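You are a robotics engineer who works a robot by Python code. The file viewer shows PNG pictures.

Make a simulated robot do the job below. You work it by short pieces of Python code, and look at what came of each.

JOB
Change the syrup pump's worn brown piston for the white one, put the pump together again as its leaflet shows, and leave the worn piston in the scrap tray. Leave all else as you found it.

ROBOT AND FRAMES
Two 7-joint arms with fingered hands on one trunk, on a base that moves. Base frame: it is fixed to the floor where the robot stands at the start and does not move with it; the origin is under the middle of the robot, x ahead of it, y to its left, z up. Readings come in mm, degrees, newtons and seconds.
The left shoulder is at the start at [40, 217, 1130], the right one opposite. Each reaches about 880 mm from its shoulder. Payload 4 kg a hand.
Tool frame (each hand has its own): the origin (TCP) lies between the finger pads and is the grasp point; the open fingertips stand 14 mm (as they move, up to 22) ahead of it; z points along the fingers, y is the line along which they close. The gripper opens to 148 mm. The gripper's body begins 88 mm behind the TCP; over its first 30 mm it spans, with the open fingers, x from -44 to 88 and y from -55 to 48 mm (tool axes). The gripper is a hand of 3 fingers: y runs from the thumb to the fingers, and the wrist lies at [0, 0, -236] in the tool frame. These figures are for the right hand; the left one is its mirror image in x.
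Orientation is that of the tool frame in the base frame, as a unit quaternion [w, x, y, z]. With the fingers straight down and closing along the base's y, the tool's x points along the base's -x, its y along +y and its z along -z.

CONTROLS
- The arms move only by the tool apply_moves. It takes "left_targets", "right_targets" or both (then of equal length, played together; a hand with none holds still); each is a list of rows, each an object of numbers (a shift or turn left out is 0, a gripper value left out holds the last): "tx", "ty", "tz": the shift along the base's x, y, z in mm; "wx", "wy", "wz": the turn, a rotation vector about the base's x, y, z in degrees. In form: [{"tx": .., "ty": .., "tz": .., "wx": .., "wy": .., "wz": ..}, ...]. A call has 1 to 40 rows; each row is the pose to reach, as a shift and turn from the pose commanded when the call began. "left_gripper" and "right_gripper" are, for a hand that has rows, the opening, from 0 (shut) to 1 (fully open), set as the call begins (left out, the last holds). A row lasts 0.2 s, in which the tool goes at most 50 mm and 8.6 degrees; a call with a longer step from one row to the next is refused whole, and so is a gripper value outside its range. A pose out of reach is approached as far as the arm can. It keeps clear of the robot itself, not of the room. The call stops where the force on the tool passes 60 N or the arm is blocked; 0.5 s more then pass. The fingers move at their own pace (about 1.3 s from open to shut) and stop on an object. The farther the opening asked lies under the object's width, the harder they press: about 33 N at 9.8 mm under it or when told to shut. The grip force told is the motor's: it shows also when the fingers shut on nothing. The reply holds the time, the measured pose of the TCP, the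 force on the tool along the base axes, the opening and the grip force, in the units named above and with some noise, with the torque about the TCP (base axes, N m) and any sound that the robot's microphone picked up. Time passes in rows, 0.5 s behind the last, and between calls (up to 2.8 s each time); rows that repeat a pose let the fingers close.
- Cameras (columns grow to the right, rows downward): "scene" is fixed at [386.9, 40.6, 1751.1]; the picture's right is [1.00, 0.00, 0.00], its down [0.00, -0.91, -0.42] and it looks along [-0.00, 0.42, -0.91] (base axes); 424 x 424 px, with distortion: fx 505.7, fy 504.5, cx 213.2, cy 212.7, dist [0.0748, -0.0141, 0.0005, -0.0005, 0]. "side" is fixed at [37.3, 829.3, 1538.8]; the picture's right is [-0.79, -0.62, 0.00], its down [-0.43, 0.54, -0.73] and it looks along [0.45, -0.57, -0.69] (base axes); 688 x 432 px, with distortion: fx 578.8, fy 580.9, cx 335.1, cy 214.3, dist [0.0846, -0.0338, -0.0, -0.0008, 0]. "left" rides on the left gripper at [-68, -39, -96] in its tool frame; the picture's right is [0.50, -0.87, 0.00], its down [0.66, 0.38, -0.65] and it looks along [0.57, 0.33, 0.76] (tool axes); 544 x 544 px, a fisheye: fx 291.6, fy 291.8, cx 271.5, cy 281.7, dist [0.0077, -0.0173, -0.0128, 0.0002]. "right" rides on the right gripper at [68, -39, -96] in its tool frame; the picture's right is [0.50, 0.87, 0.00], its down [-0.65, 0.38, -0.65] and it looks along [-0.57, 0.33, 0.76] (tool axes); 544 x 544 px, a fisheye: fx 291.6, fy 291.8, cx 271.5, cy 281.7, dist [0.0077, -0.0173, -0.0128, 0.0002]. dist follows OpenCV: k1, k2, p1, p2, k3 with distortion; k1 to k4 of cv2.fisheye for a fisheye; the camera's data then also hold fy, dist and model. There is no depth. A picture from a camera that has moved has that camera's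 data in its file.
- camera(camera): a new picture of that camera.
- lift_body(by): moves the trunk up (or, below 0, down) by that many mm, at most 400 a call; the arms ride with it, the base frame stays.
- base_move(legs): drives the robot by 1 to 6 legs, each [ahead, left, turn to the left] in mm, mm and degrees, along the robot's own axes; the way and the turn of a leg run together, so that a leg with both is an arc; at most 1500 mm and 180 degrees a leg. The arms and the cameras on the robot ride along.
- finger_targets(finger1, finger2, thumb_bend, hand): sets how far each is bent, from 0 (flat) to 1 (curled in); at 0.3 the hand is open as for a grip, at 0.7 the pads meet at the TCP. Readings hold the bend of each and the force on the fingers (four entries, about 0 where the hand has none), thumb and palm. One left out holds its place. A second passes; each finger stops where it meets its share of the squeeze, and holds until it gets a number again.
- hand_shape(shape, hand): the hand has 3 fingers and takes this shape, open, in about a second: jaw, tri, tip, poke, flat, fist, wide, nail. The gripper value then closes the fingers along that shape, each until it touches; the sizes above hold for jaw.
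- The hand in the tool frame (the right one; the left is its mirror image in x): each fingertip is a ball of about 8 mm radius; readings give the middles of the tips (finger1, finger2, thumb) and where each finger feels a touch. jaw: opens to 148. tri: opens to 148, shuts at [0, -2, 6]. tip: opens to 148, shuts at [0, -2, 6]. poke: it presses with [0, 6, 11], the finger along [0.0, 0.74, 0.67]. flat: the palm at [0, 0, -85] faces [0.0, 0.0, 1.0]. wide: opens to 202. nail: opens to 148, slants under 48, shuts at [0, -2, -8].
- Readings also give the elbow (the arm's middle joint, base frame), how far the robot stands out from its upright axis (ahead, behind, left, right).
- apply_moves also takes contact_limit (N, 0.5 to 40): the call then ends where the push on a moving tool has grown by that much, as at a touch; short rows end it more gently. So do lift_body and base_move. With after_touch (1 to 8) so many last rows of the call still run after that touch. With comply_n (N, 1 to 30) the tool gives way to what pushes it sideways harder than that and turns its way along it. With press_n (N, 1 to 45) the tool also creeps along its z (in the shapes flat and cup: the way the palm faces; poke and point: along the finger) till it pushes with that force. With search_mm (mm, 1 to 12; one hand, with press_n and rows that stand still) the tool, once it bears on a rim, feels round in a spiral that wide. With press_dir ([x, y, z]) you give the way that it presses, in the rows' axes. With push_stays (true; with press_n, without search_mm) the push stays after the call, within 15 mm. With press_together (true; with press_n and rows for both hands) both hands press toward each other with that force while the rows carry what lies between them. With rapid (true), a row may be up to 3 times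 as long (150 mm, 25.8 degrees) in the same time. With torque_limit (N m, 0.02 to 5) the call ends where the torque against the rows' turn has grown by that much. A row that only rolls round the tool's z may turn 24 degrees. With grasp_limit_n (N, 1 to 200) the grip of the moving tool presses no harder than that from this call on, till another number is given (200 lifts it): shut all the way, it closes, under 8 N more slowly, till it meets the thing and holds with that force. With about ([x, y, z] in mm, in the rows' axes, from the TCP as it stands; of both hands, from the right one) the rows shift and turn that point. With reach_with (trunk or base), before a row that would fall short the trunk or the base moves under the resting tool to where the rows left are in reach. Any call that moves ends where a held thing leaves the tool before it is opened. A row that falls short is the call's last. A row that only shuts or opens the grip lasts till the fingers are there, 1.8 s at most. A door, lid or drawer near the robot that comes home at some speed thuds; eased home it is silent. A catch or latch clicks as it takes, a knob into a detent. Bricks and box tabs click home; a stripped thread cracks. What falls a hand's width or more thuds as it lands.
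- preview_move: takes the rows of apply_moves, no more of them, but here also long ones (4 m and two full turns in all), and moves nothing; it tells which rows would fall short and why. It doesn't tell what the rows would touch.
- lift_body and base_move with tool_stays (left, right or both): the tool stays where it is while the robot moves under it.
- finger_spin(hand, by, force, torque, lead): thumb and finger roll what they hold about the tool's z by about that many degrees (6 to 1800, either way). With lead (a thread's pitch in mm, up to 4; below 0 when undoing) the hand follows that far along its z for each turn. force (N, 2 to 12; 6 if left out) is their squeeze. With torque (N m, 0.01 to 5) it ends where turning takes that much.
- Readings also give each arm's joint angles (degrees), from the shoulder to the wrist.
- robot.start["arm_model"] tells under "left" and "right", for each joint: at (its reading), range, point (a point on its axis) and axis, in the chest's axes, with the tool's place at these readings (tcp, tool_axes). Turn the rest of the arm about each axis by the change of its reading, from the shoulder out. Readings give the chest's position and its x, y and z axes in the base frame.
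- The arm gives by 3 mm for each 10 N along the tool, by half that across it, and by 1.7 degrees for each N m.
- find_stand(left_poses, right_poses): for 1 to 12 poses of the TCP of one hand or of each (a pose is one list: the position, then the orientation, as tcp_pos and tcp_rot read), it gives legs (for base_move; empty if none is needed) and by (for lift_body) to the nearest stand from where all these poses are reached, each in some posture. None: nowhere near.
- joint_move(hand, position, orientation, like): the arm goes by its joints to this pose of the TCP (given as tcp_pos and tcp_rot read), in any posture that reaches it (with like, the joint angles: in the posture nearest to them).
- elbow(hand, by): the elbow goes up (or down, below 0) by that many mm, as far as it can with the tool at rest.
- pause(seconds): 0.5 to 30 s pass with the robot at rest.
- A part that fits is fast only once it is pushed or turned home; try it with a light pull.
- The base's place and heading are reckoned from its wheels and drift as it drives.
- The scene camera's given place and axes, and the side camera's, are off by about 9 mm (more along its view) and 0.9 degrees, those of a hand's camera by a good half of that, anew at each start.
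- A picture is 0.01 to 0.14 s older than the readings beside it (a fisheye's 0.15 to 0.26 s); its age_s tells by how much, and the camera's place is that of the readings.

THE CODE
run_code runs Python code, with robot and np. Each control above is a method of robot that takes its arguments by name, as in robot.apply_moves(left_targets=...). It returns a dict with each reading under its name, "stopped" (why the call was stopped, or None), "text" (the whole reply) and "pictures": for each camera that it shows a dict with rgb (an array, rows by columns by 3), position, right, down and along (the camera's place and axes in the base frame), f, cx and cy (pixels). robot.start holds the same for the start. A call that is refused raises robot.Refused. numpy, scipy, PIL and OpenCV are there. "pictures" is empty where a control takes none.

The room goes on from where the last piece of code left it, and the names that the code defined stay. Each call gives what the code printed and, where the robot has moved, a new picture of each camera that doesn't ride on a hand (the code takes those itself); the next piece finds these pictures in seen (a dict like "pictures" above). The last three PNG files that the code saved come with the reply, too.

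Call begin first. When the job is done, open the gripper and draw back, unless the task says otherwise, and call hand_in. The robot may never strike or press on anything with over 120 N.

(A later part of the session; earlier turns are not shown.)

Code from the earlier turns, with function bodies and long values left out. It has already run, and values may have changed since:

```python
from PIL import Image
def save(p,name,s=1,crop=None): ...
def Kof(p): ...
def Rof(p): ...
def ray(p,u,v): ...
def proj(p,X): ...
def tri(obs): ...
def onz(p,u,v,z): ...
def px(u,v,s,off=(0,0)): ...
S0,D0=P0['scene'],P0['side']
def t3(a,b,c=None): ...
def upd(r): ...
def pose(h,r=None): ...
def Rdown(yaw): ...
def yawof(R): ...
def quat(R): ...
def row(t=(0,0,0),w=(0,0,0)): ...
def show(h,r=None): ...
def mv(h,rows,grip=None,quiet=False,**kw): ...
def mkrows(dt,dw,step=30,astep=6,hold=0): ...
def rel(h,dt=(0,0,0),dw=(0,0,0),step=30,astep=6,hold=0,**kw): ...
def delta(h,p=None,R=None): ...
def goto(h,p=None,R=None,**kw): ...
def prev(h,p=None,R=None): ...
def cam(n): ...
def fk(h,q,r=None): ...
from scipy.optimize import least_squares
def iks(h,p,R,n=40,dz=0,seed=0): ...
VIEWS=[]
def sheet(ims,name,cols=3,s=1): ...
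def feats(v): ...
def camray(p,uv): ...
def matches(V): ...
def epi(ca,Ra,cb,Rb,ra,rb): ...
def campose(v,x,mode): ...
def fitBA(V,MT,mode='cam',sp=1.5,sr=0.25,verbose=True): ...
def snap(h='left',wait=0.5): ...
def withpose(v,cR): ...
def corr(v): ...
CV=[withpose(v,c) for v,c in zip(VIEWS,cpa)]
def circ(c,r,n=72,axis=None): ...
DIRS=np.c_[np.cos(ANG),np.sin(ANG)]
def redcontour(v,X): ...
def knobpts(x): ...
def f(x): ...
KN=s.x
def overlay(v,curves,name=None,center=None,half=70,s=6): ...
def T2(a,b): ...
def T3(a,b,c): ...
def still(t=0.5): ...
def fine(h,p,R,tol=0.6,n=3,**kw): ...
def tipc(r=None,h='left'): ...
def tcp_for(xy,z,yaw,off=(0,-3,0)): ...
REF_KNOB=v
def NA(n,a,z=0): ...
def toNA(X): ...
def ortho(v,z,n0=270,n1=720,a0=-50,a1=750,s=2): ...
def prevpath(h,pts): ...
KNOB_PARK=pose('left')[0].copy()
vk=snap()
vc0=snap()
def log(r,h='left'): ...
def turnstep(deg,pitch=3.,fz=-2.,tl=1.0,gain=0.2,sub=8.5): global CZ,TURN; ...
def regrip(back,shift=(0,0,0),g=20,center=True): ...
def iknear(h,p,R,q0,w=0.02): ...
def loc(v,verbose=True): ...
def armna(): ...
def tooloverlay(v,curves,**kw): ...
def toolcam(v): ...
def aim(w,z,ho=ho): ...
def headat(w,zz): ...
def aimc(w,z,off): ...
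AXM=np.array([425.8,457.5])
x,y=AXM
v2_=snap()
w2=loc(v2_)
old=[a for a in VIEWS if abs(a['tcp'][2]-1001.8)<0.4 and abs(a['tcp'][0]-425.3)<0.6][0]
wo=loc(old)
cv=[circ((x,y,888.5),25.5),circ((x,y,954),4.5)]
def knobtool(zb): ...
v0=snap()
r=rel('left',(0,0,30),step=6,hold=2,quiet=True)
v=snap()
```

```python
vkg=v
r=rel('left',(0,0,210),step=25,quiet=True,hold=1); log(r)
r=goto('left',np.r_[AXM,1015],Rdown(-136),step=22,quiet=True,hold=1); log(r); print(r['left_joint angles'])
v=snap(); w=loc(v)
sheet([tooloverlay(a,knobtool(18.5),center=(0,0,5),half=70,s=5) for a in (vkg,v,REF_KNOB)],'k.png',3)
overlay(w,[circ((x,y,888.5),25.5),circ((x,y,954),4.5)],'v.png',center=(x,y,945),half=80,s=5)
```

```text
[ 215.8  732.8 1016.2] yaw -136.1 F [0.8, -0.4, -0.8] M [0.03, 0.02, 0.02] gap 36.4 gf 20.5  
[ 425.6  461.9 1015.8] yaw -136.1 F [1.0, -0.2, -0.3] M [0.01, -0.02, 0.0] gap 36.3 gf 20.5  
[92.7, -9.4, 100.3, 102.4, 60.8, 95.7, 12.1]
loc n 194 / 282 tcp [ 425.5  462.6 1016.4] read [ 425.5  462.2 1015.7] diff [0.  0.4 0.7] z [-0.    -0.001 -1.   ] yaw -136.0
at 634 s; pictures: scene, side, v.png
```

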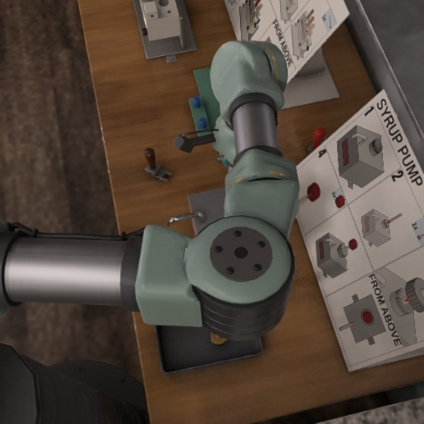

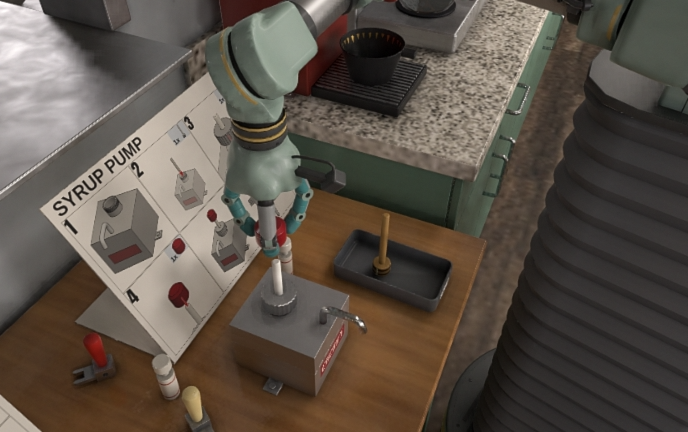

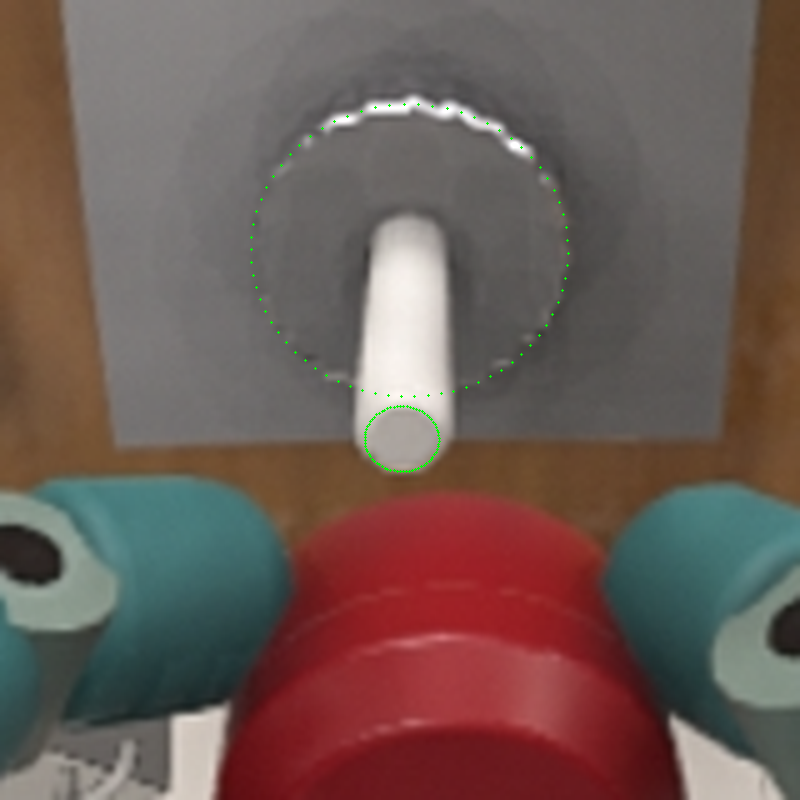

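```python
def fitknob(v):
    t=toolcam(v); c=redcontour(t,(0,0,-8)); S=(c@DIRS.T).max(0)
    def f(q):
        P=np.vstack(knobtool(q[2]))+[q[0],q[1],0]
        return np.r_[(proj(t,P)@DIRS.T).max(0)-S-q[3],(q[2]-18.7)/0.5,q[3]/1.0]
    s=least_squares(f,[0,0,18.7,0],loss='soft_l1',f_scale=.5); return s.x.round(2)
for a in (vkg,v,REF_KNOB): print(fitknob(a))
sheet([tooloverlay(a,knobtool(18.7),center=(0,0,5),half=70,s=6) for a in (v,REF_KNOB)],'k.png',2)
ko=np.r_[fitknob(v)[:2],18.7]
r=rel('left',aimc(w,985,ko),step=5,quiet=True,hold=2); log(r)
w=loc(snap()); print(aimc(w,977,ko))
r=rel('left',aimc(w,977,ko),step=2,quiet=True,hold=2,contact_limit=2.5); log(r)
w=loc(snap()); print(aimc(w,977,ko))
save(cam('side'),'side.png',8,(220,200,340,340))
```

```text
[ 3.46  2.21 18.75  1.35]
[ 2.58  2.01 18.61 -0.81]
[ 2.33  0.91 18.64 -0.44]
[421.7 454.9 984.5] yaw -136.0 F [-0.03, 0.07, -0.66] M [0.0, 0.03, -0.02] gap 36.3 gf 20.0  
loc n 145 / 226 tcp [422.3 454.5 985.1] read [422.  455.1 984.2] diff [ 0.3 -0.6  0.9] z [-0.001 -0.001 -1.   ] yaw -136.0
[ 0.2410604   2.65588163 -8.0923171 ]
[422.7 455.8 975.8] yaw -136.1 F [0.06, -0.1, -0.28] M [0.01, 0.01, 0.02] gap 36.3 gf 19.6  
loc n 121 / 217 tcp [422.8 456.7 976.7] read [422.7 455.8 976. ] diff [0.1 0.9 0.7] z [-0.002 -0.001 -1.   ] yaw -136.0
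[-0.26593576  0.47456901  0.31318616]
at 639 s; pictures: scene, side, k.png, side.png
```

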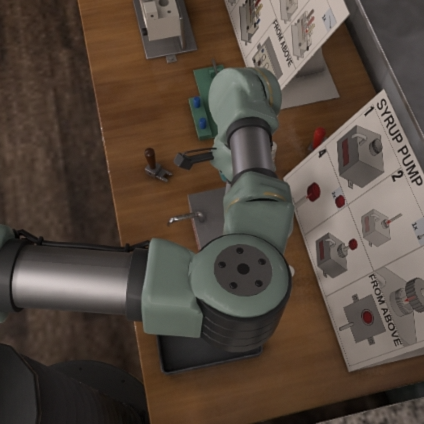

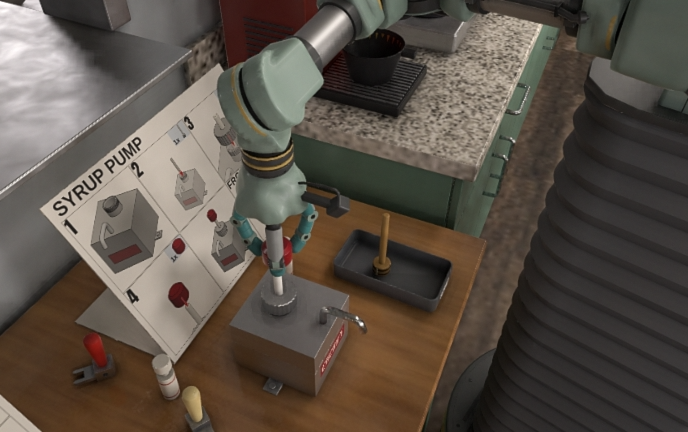

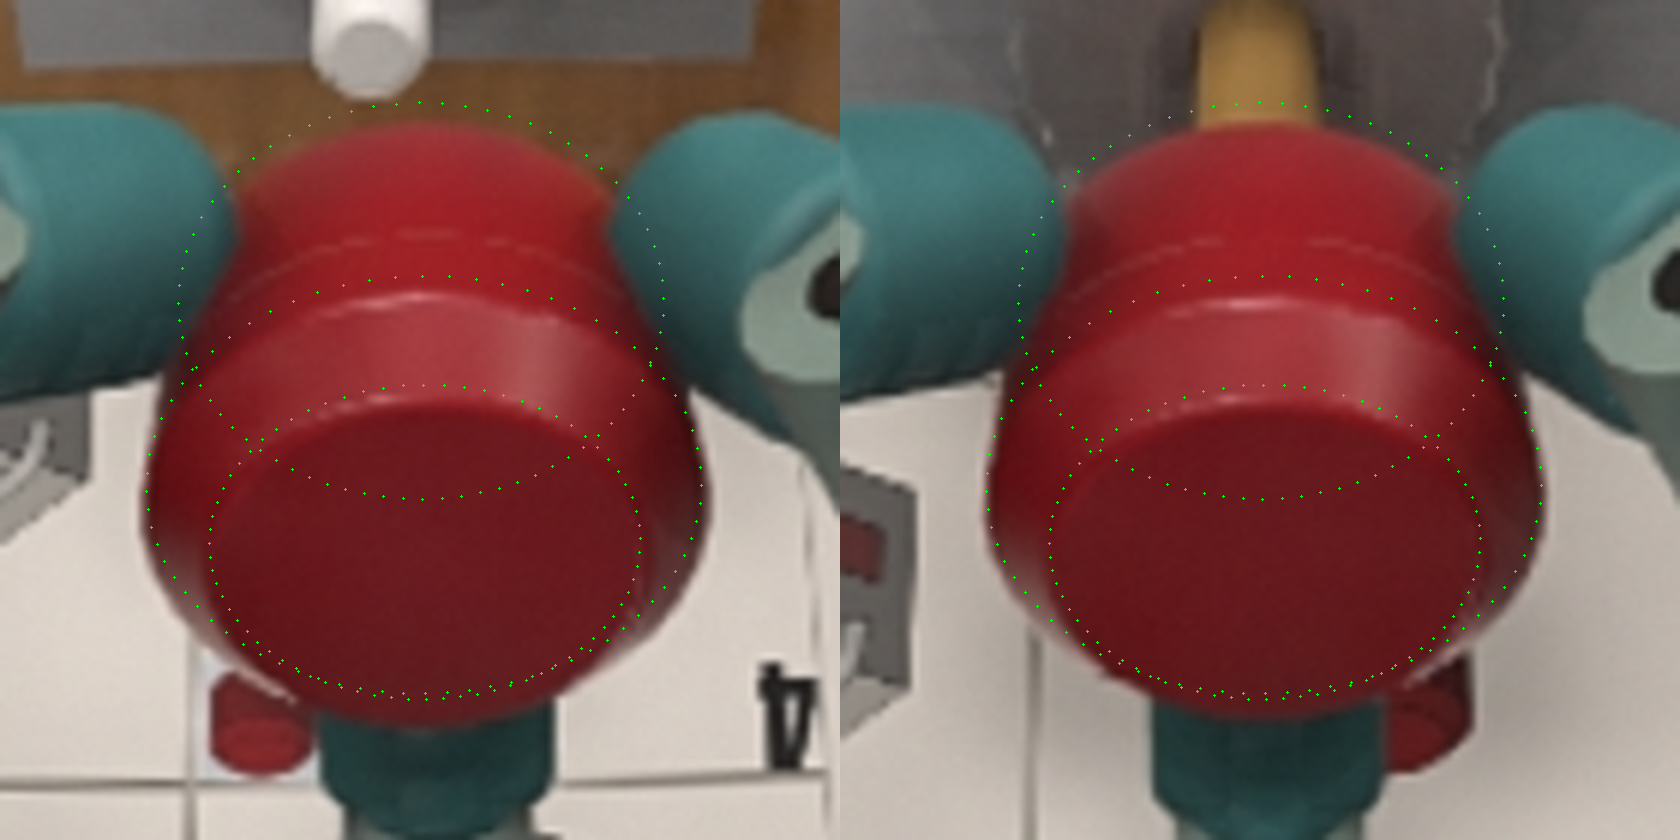

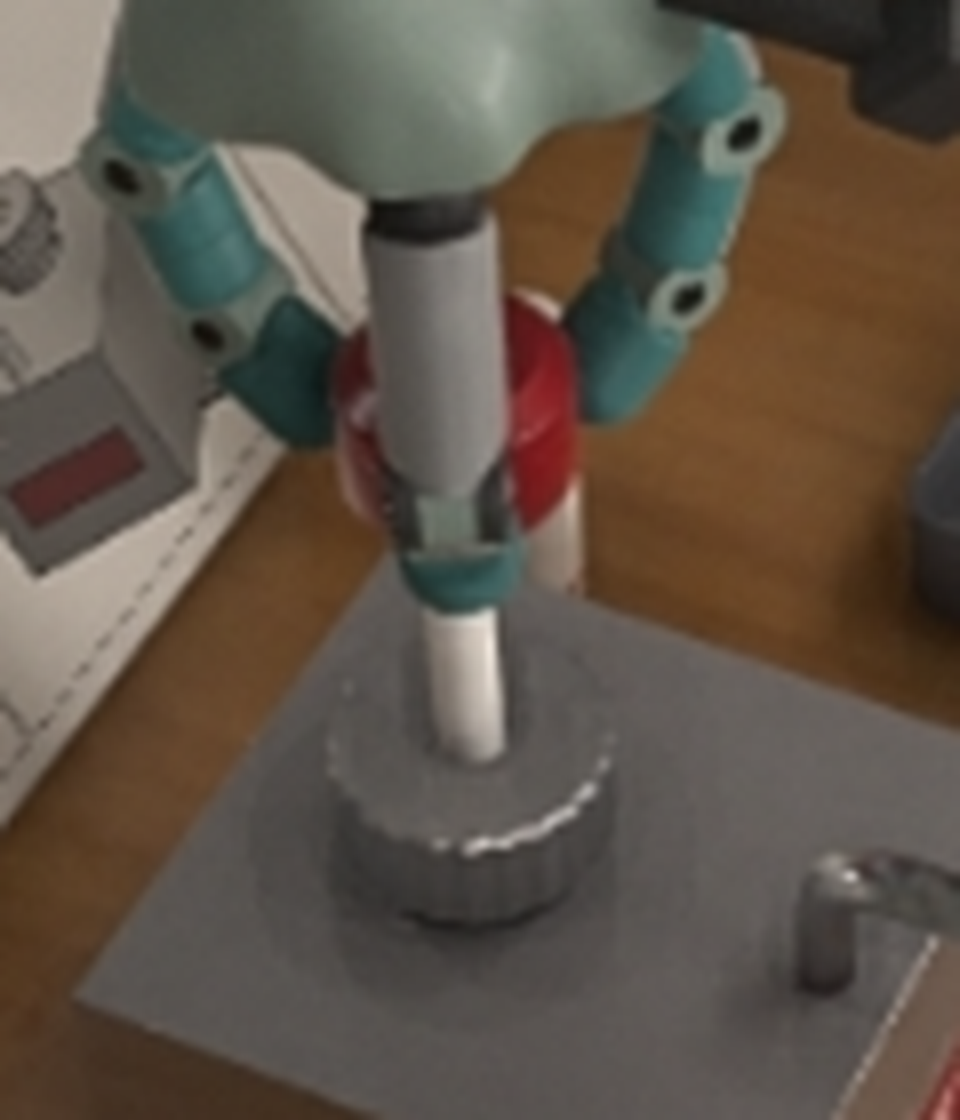

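```python
KT=np.array([425.6,457.7])
r=rel('left',np.r_[KT,976]-w['mtcp'],step=2,quiet=True,hold=2,contact_limit=2.5); log(r)
w=loc(snap()); d=np.r_[KT,976]-w['mtcp']; print(d)
d[2]=0
r=mv('left',[row(d)]+[row(d+[0,0,-0.8*i]) for i in range(1,16)],quiet=True,contact_limit=2.5); log(r)
r=still(); log(r)
w=loc(snap()); save(w,'v.png',3,(122,110,422,410))
save(cam('side'),'side.png',8,(220,200,340,340))
```

```text
[423.9 457.1 974.2] yaw -136.1 F [-0.24, 0.15, -0.74] M [-0.01, -0.01, 0.02] gap 36.3 gf 20.3  
loc n 142 / 227 tcp [424.7 457.6 975.9] read [424.  457.  974.1] diff [0.7 0.6 1.8] z [-0.001 -0.001 -1.   ] yaw -136.0
[0.93039937 0.09477472 0.09584225]
[424.9 458.6 963.8] yaw -136.1 F [0.5, 0.7, -1.1] M [0.04, 0.02, 0.01] gap 35.7 gf 20.1  
[425.  458.6 963.8] yaw -136.1 F [0.27, -0.15, -0.34] M [0.0, 0.01, -0.05] gap 35.7 gf 20.1  
loc n 108 / 192 tcp [425.4 459.4 964.6] read [425.  458.7 963.9] diff [0.4 0.7 0.7] z [-0.002 -0.002 -1.   ] yaw -136.0
at 645 s; pictures: scene, side, v.png, side.png
```

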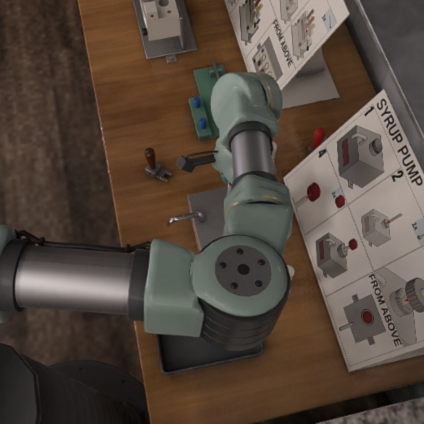

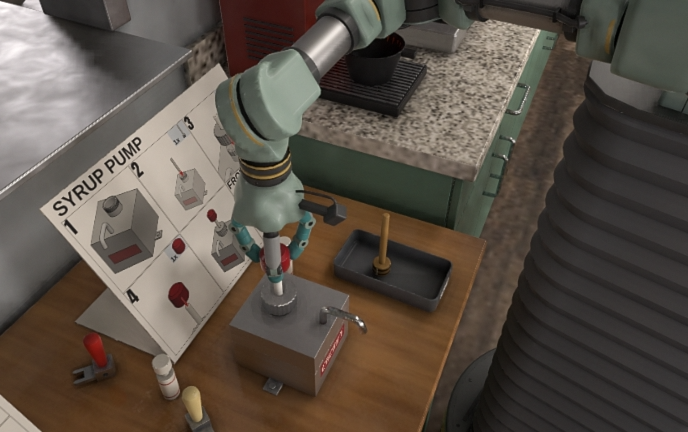

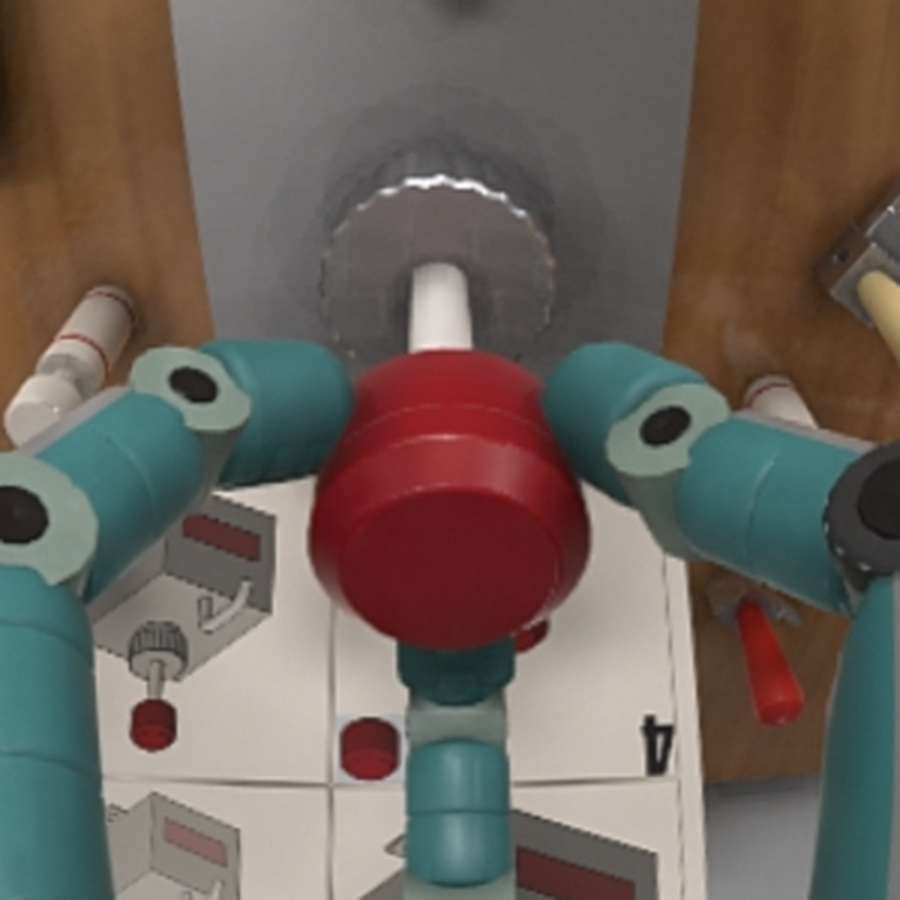

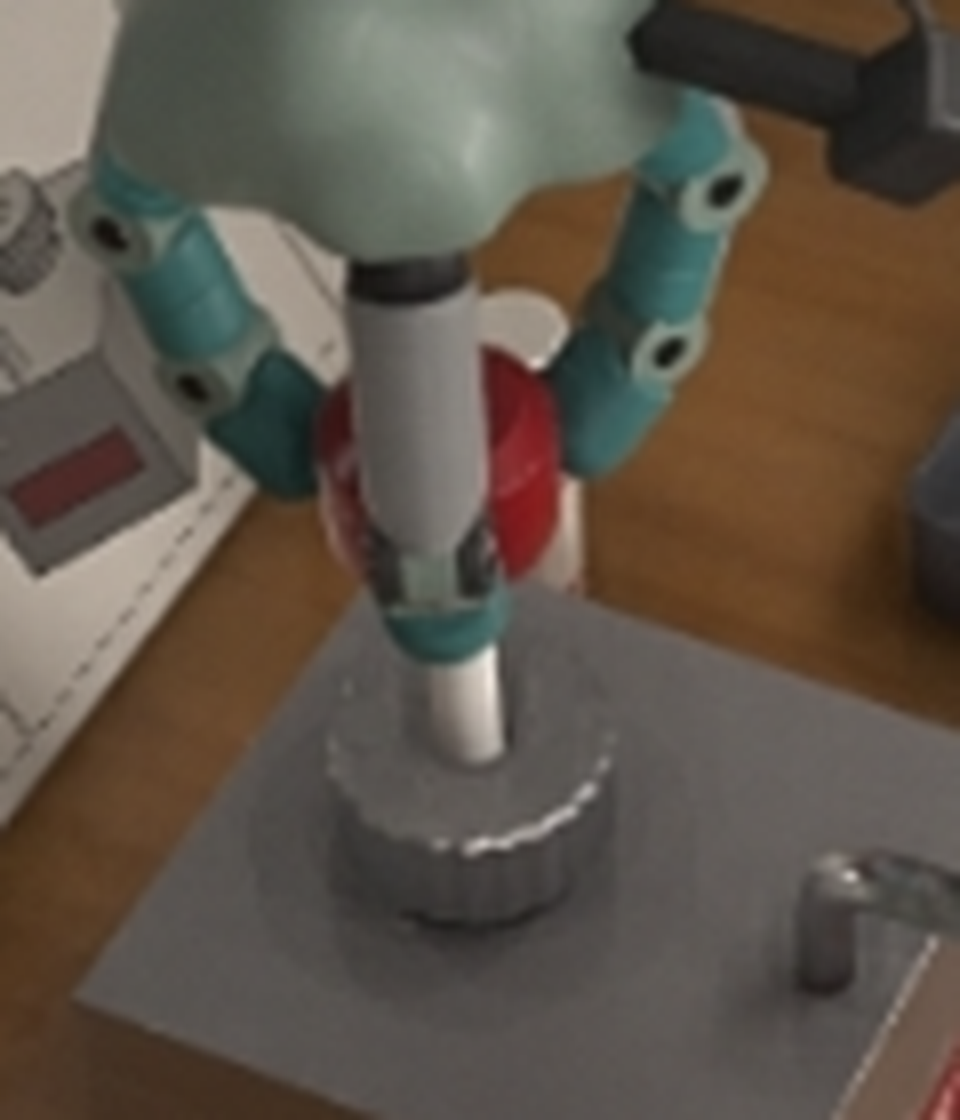

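```python
r=mv('left',[row((0.2,-1.3,0))]+[row((0.2,-1.3,-0.7*i)) for i in range(1,26)],quiet=True,contact_limit=7); log(r)
r=still(1); log(r)
w=loc(snap())
sheet([a['rgb'][110:410,122:422] for a in (w,REF_KNOB)],'v.png',2,3)
```

```text
[427.  456.1 951.4] yaw -136.1 F [-0.8, 0.8, 2.1] M [0.0, 0.01, 0.0] gap 36.1 gf 20.1 stopped in row 23 (left hand): the force on the tool changed by as much as was asked; the  
[426.8 455.8 951.4] yaw -136.1 F [-0.27, 0.47, 1.89] M [0.03, 0.01, 0.03] gap 36.1 gf 19.7  
loc n 90 / 180 tcp [426.6 456.6 953.2] read [426.8 455.8 951.4] diff [-0.2  0.8  1.8] z [-0.003 -0.001 -1.   ] yaw -136.0
at 652 s; pictures: scene, side, v.png
```

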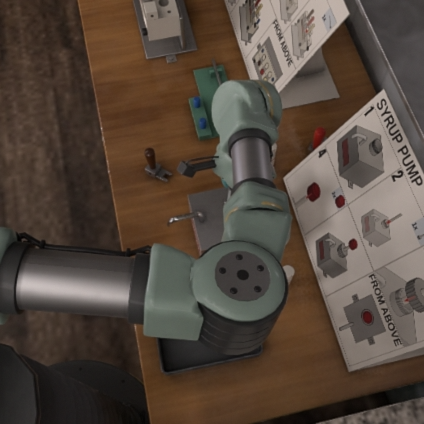

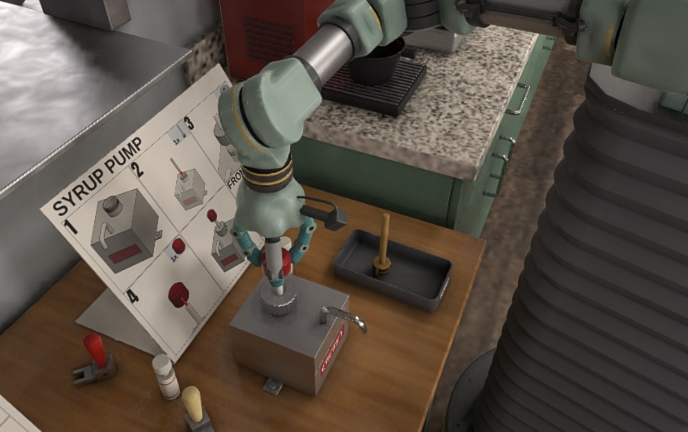

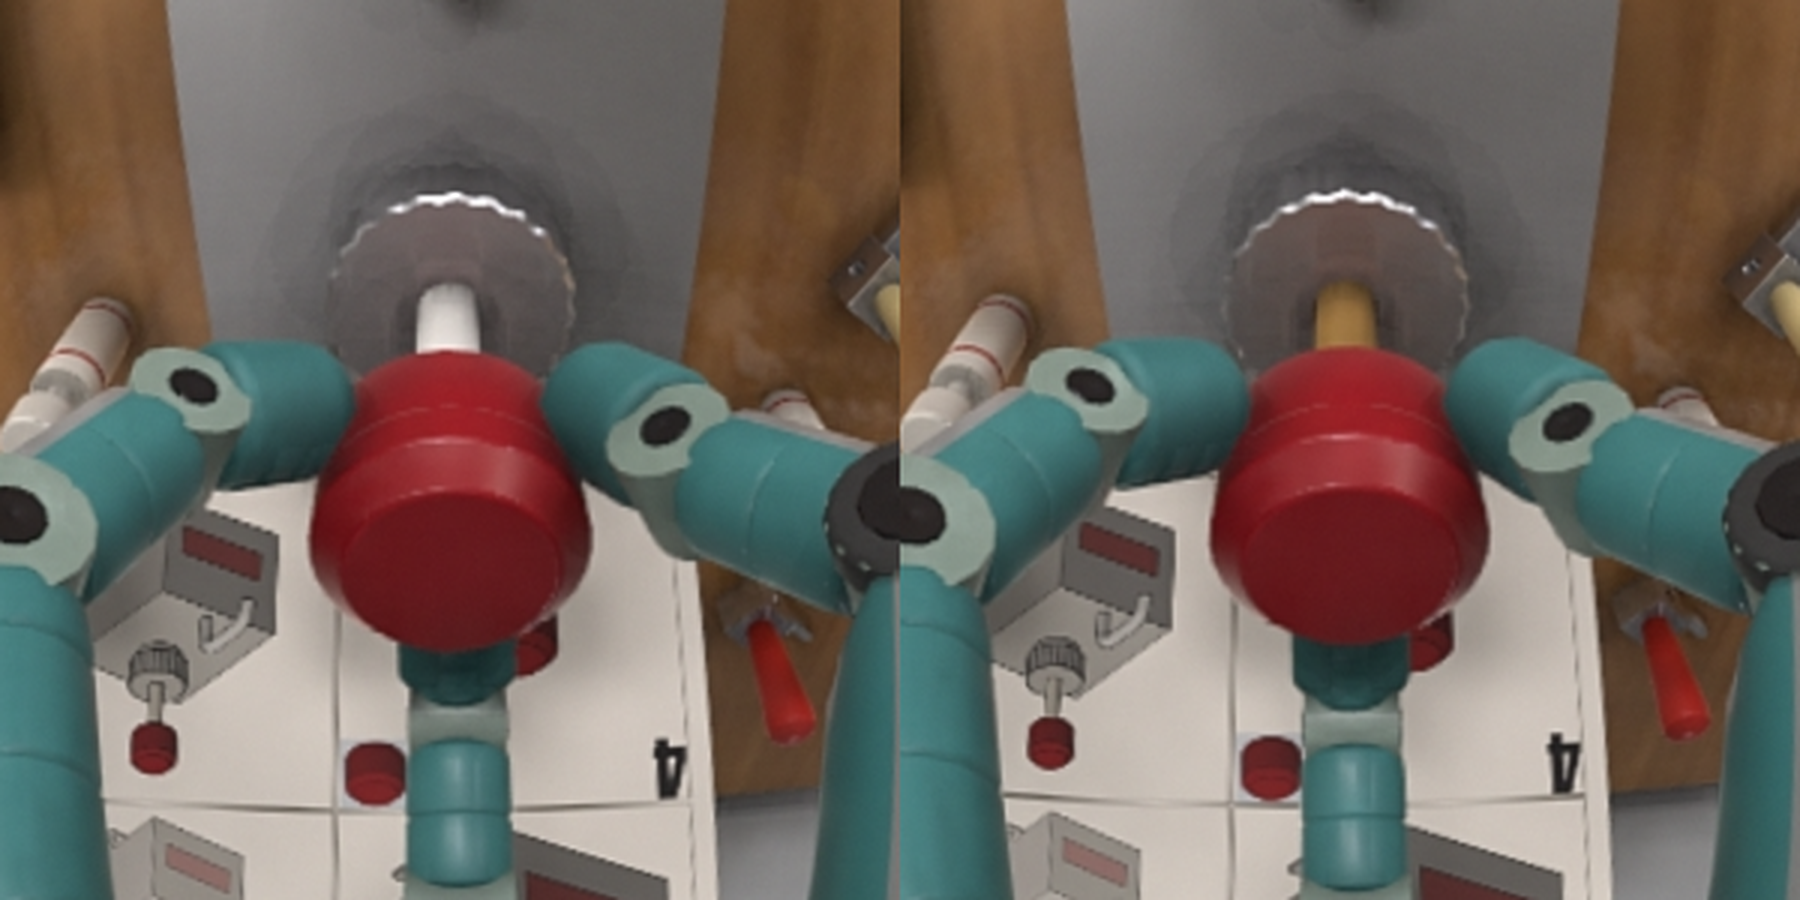

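```python
r=mv('left',[row((0,0.3,-0.6*i)) for i in range(1,7)]+[row((0,0.3,-3.6))]*2,quiet=True,contact_limit=14); log(r)
r=still(); log(r)
F=r['left_mean force'][2]
r=mv('left',[row((0,0,max(0,0.28*(F-1))))]*3,quiet=True); log(r)
r=mv('left',[row()]*2,grip=0.0,grasp_limit_n=3,quiet=True)
r=mv('left',[row()],grip=0.45,quiet=True); log(r)
r=rel('left',(0,0,60),step=10,quiet=True,hold=1); log(r)
r=goto('left',(330,400,1010),Rdown(-136),step=20,hold=3,quiet=True,grip=1.0); log(r)
vf=snap(); wf=loc(vf)
sheet([overlay(a,[knobpts(KN),circ((x,y,888.5),25.5)],center=(x,y,915),half=70,s=6) for a in (wf,CV[8])],'v.png',2)
save(vf,'left.png',2.5)
```

```text
[425.9 456.5 951.9] yaw -136.1 F [-0.33, 0.22, 6.81] M [0.01, 0.0, 0.0] gap 36.3 gf 20.4  
[425.9 456.5 951.9] yaw -136.1 F [0.24, 0.77, 7.32] M [0.0, 0.01, -0.01] gap 36.3 gf 20.2  
[426.1 456.6 952.1] yaw -136.1 F [-0.24, -0.14, 3.9] M [0.0, 0.02, 0.0] gap 36.3 gf 19.9  
[425.8 455.7 952.8] yaw -136.0 F [0.08, -0.2, 0.56] M [0.0, 0.01, -0.01] gap 65.8 gf 0.1  
[ 425.4  456.6 1008.4] yaw -136.0 F [0.7, -0.3, -0.1] M [-0.03, -0.02, 0.0] gap 66.1 gf 0.0  
[ 331.9  398.3 1012.2] yaw -136.0 F [-0.21, -0.25, -0.12] M [0.02, 0.0, -0.01] gap 145.8 gf 0.0  
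loc n 316 / 380 tcp [ 332.3  398.2 1013.1] read [ 331.7  398.2 1012.3] diff [0.6 0.  0.8] z [-0.    -0.001 -1.   ] yaw -135.9
at 662 s; pictures: scene, side, v.png, left.png
```

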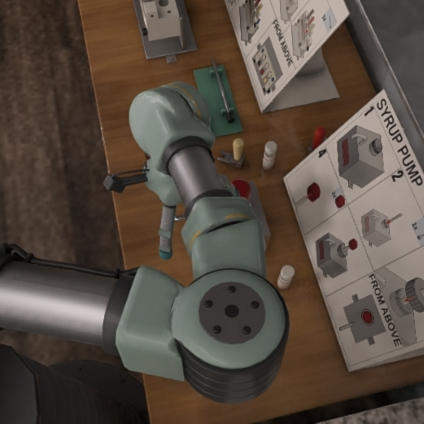

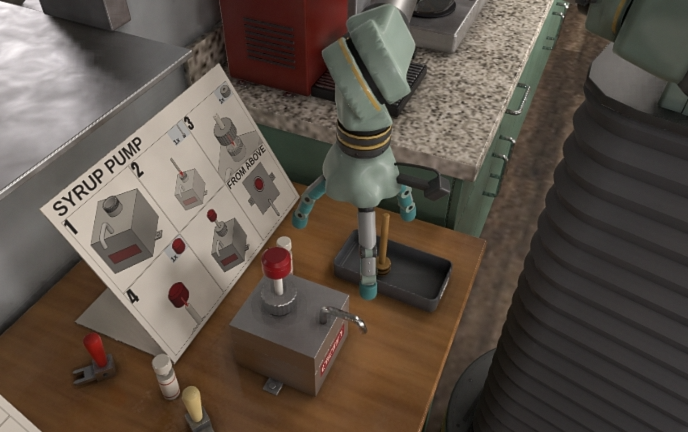

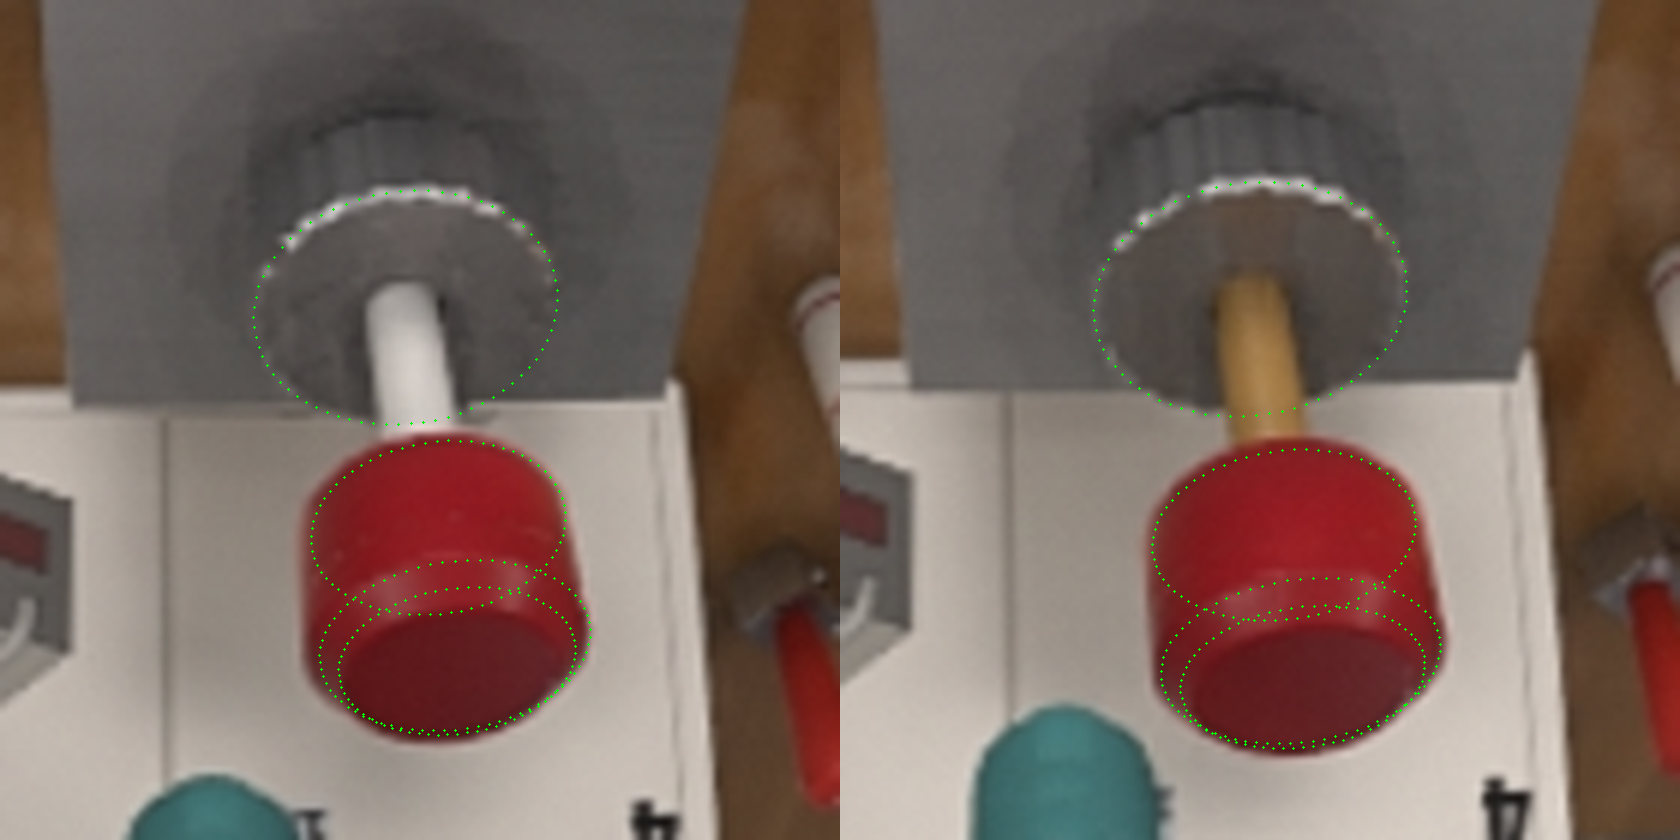

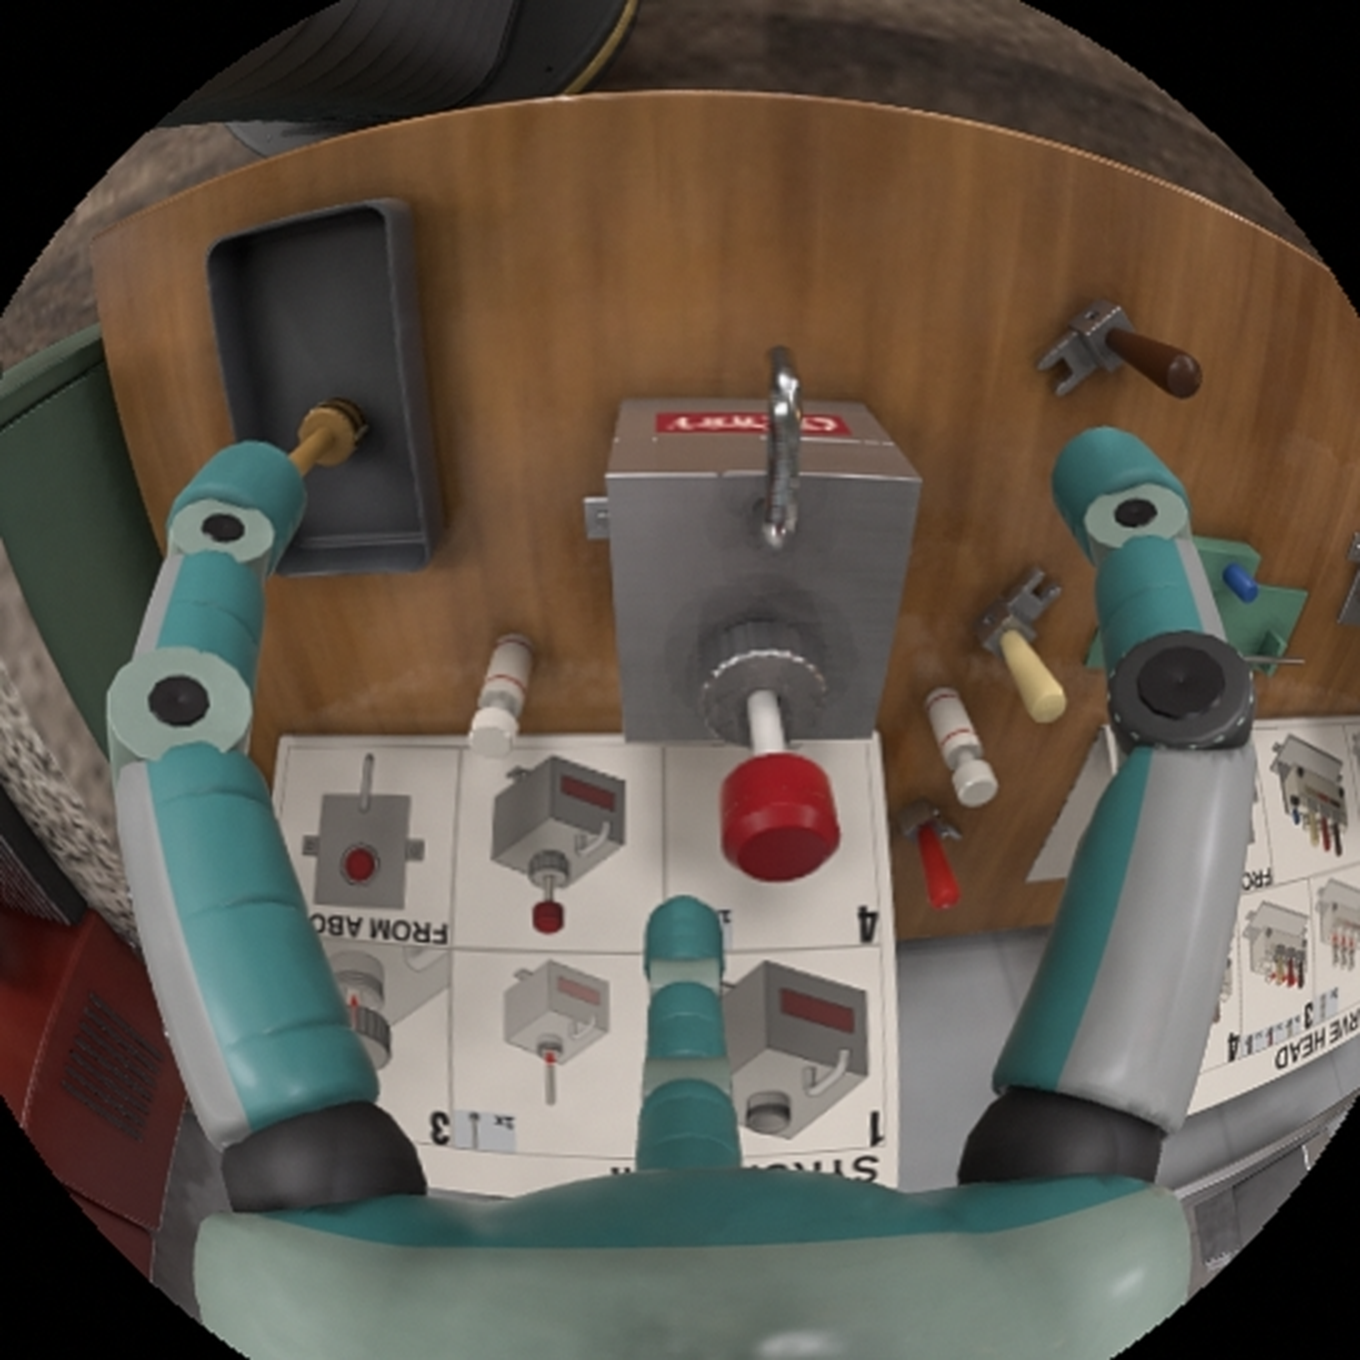

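```python
r=goto('left',(280,480,1150),Rdown(-136),step=25,quiet=True); log(r)
r=goto('left',(120,640,1200),Rdown(-136),step=25,quiet=True,hold=1); log(r); print(r['left_elbow'])
r=still(3)
sc=cam('scene'); sd=cam('side')
sheet([S0,sc],'v.png',2,2.2)
sheet([D0,sd],'k.png',1,2)
```

```text
[ 276.6  482.2 1152.2] yaw -136.0 F [0.3, -0.6, 0.2] M [0.01, 0.01, 0.02] gap 145.8 gf 0.1  
[ 122.1  639.8 1200.7] yaw -136.0 F [-0.8, -0.7, 0.6] M [0.02, -0.01, -0.04] gap 145.8 gf 0.0  
[269.6, 413.0, 1494.0]
at 671 s; pictures: scene, side, v.png, k.png
```

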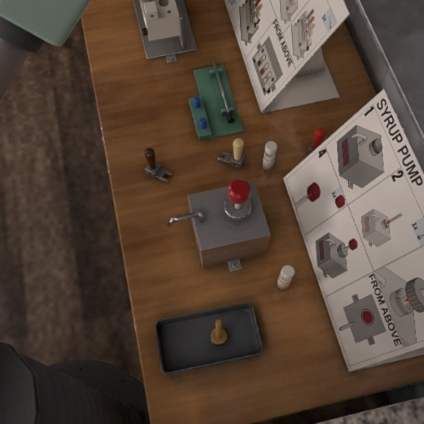

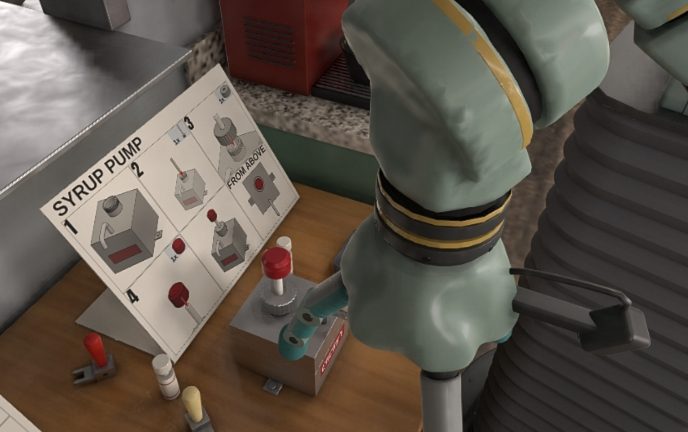

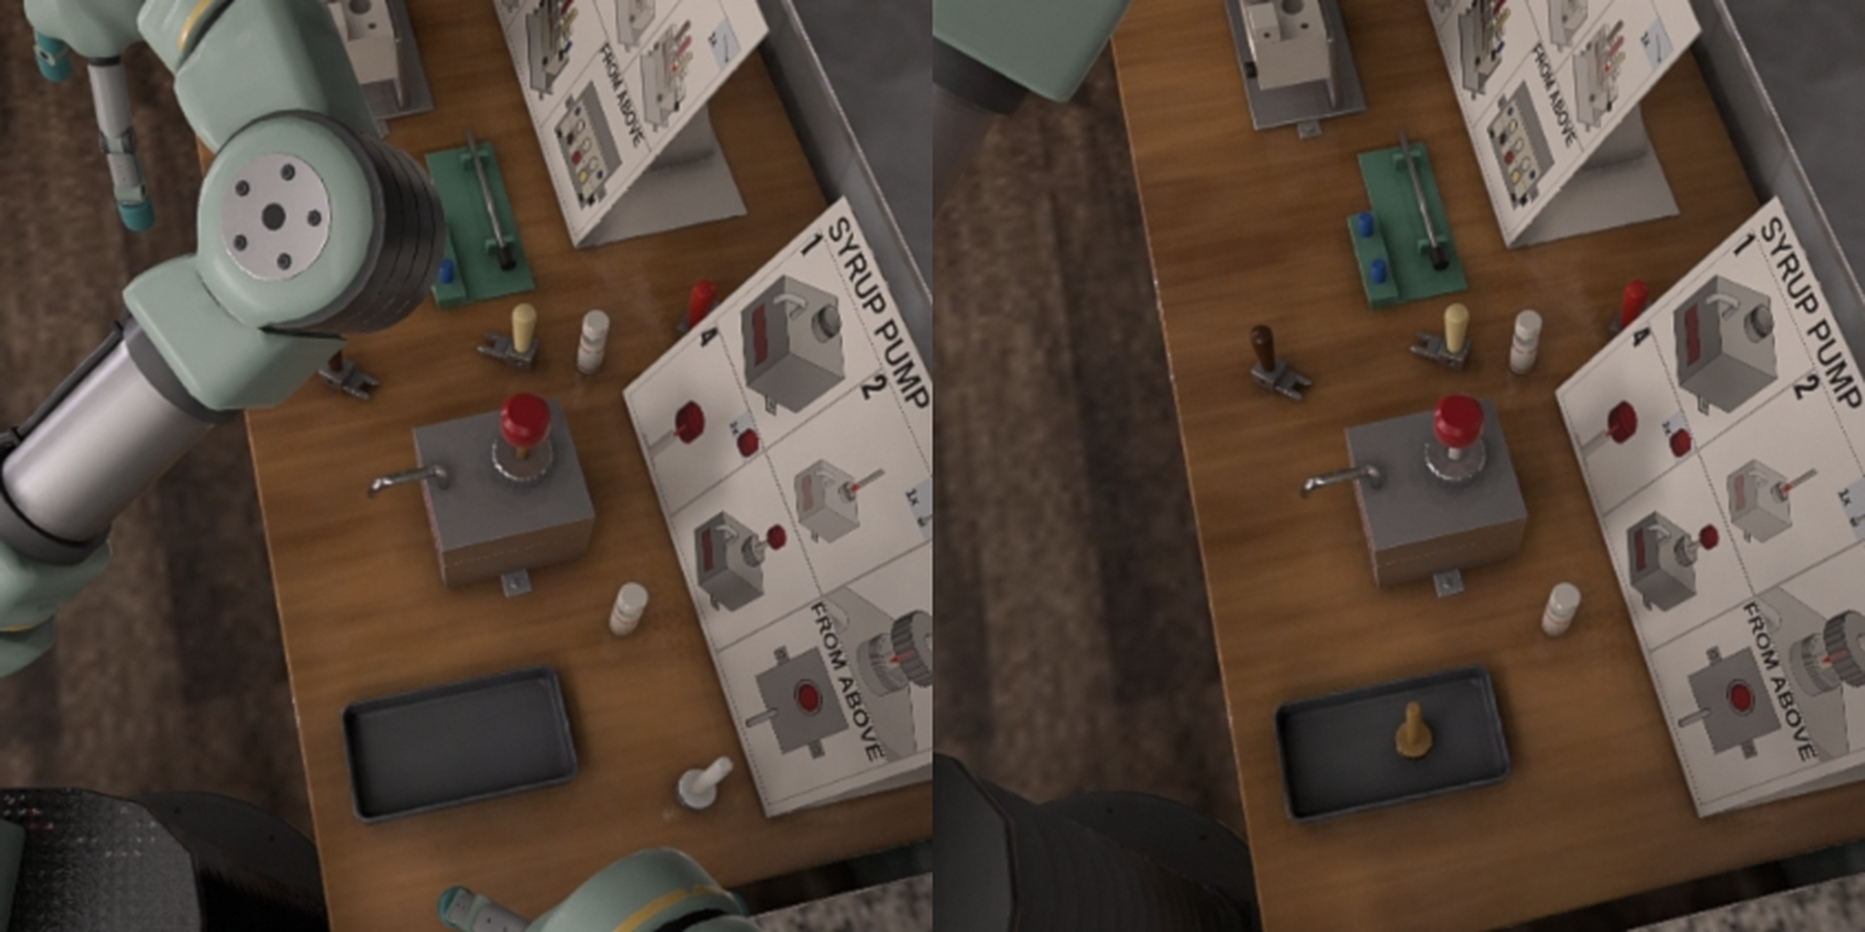

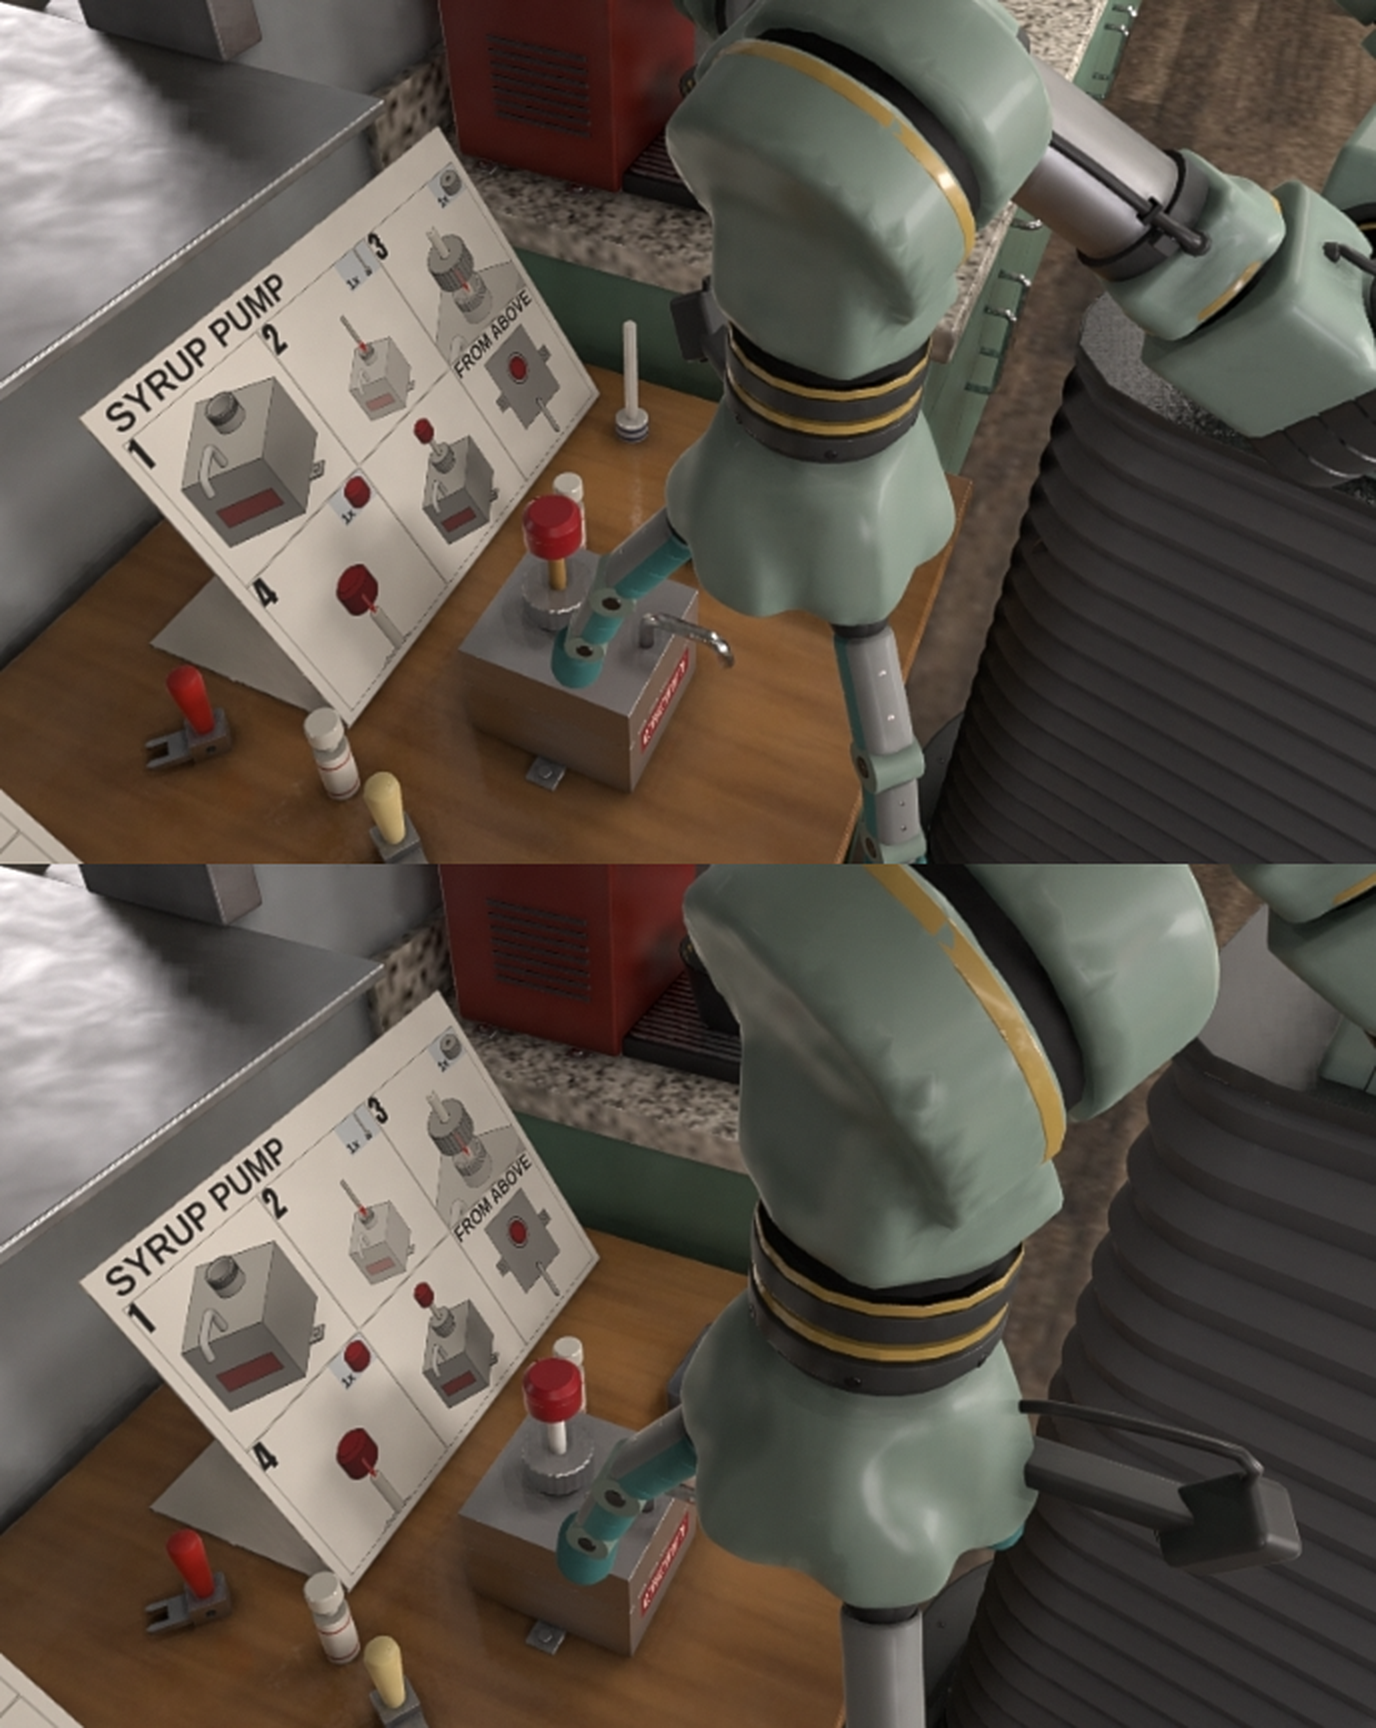

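Request:
hand_in()

```text
Handed in.
```

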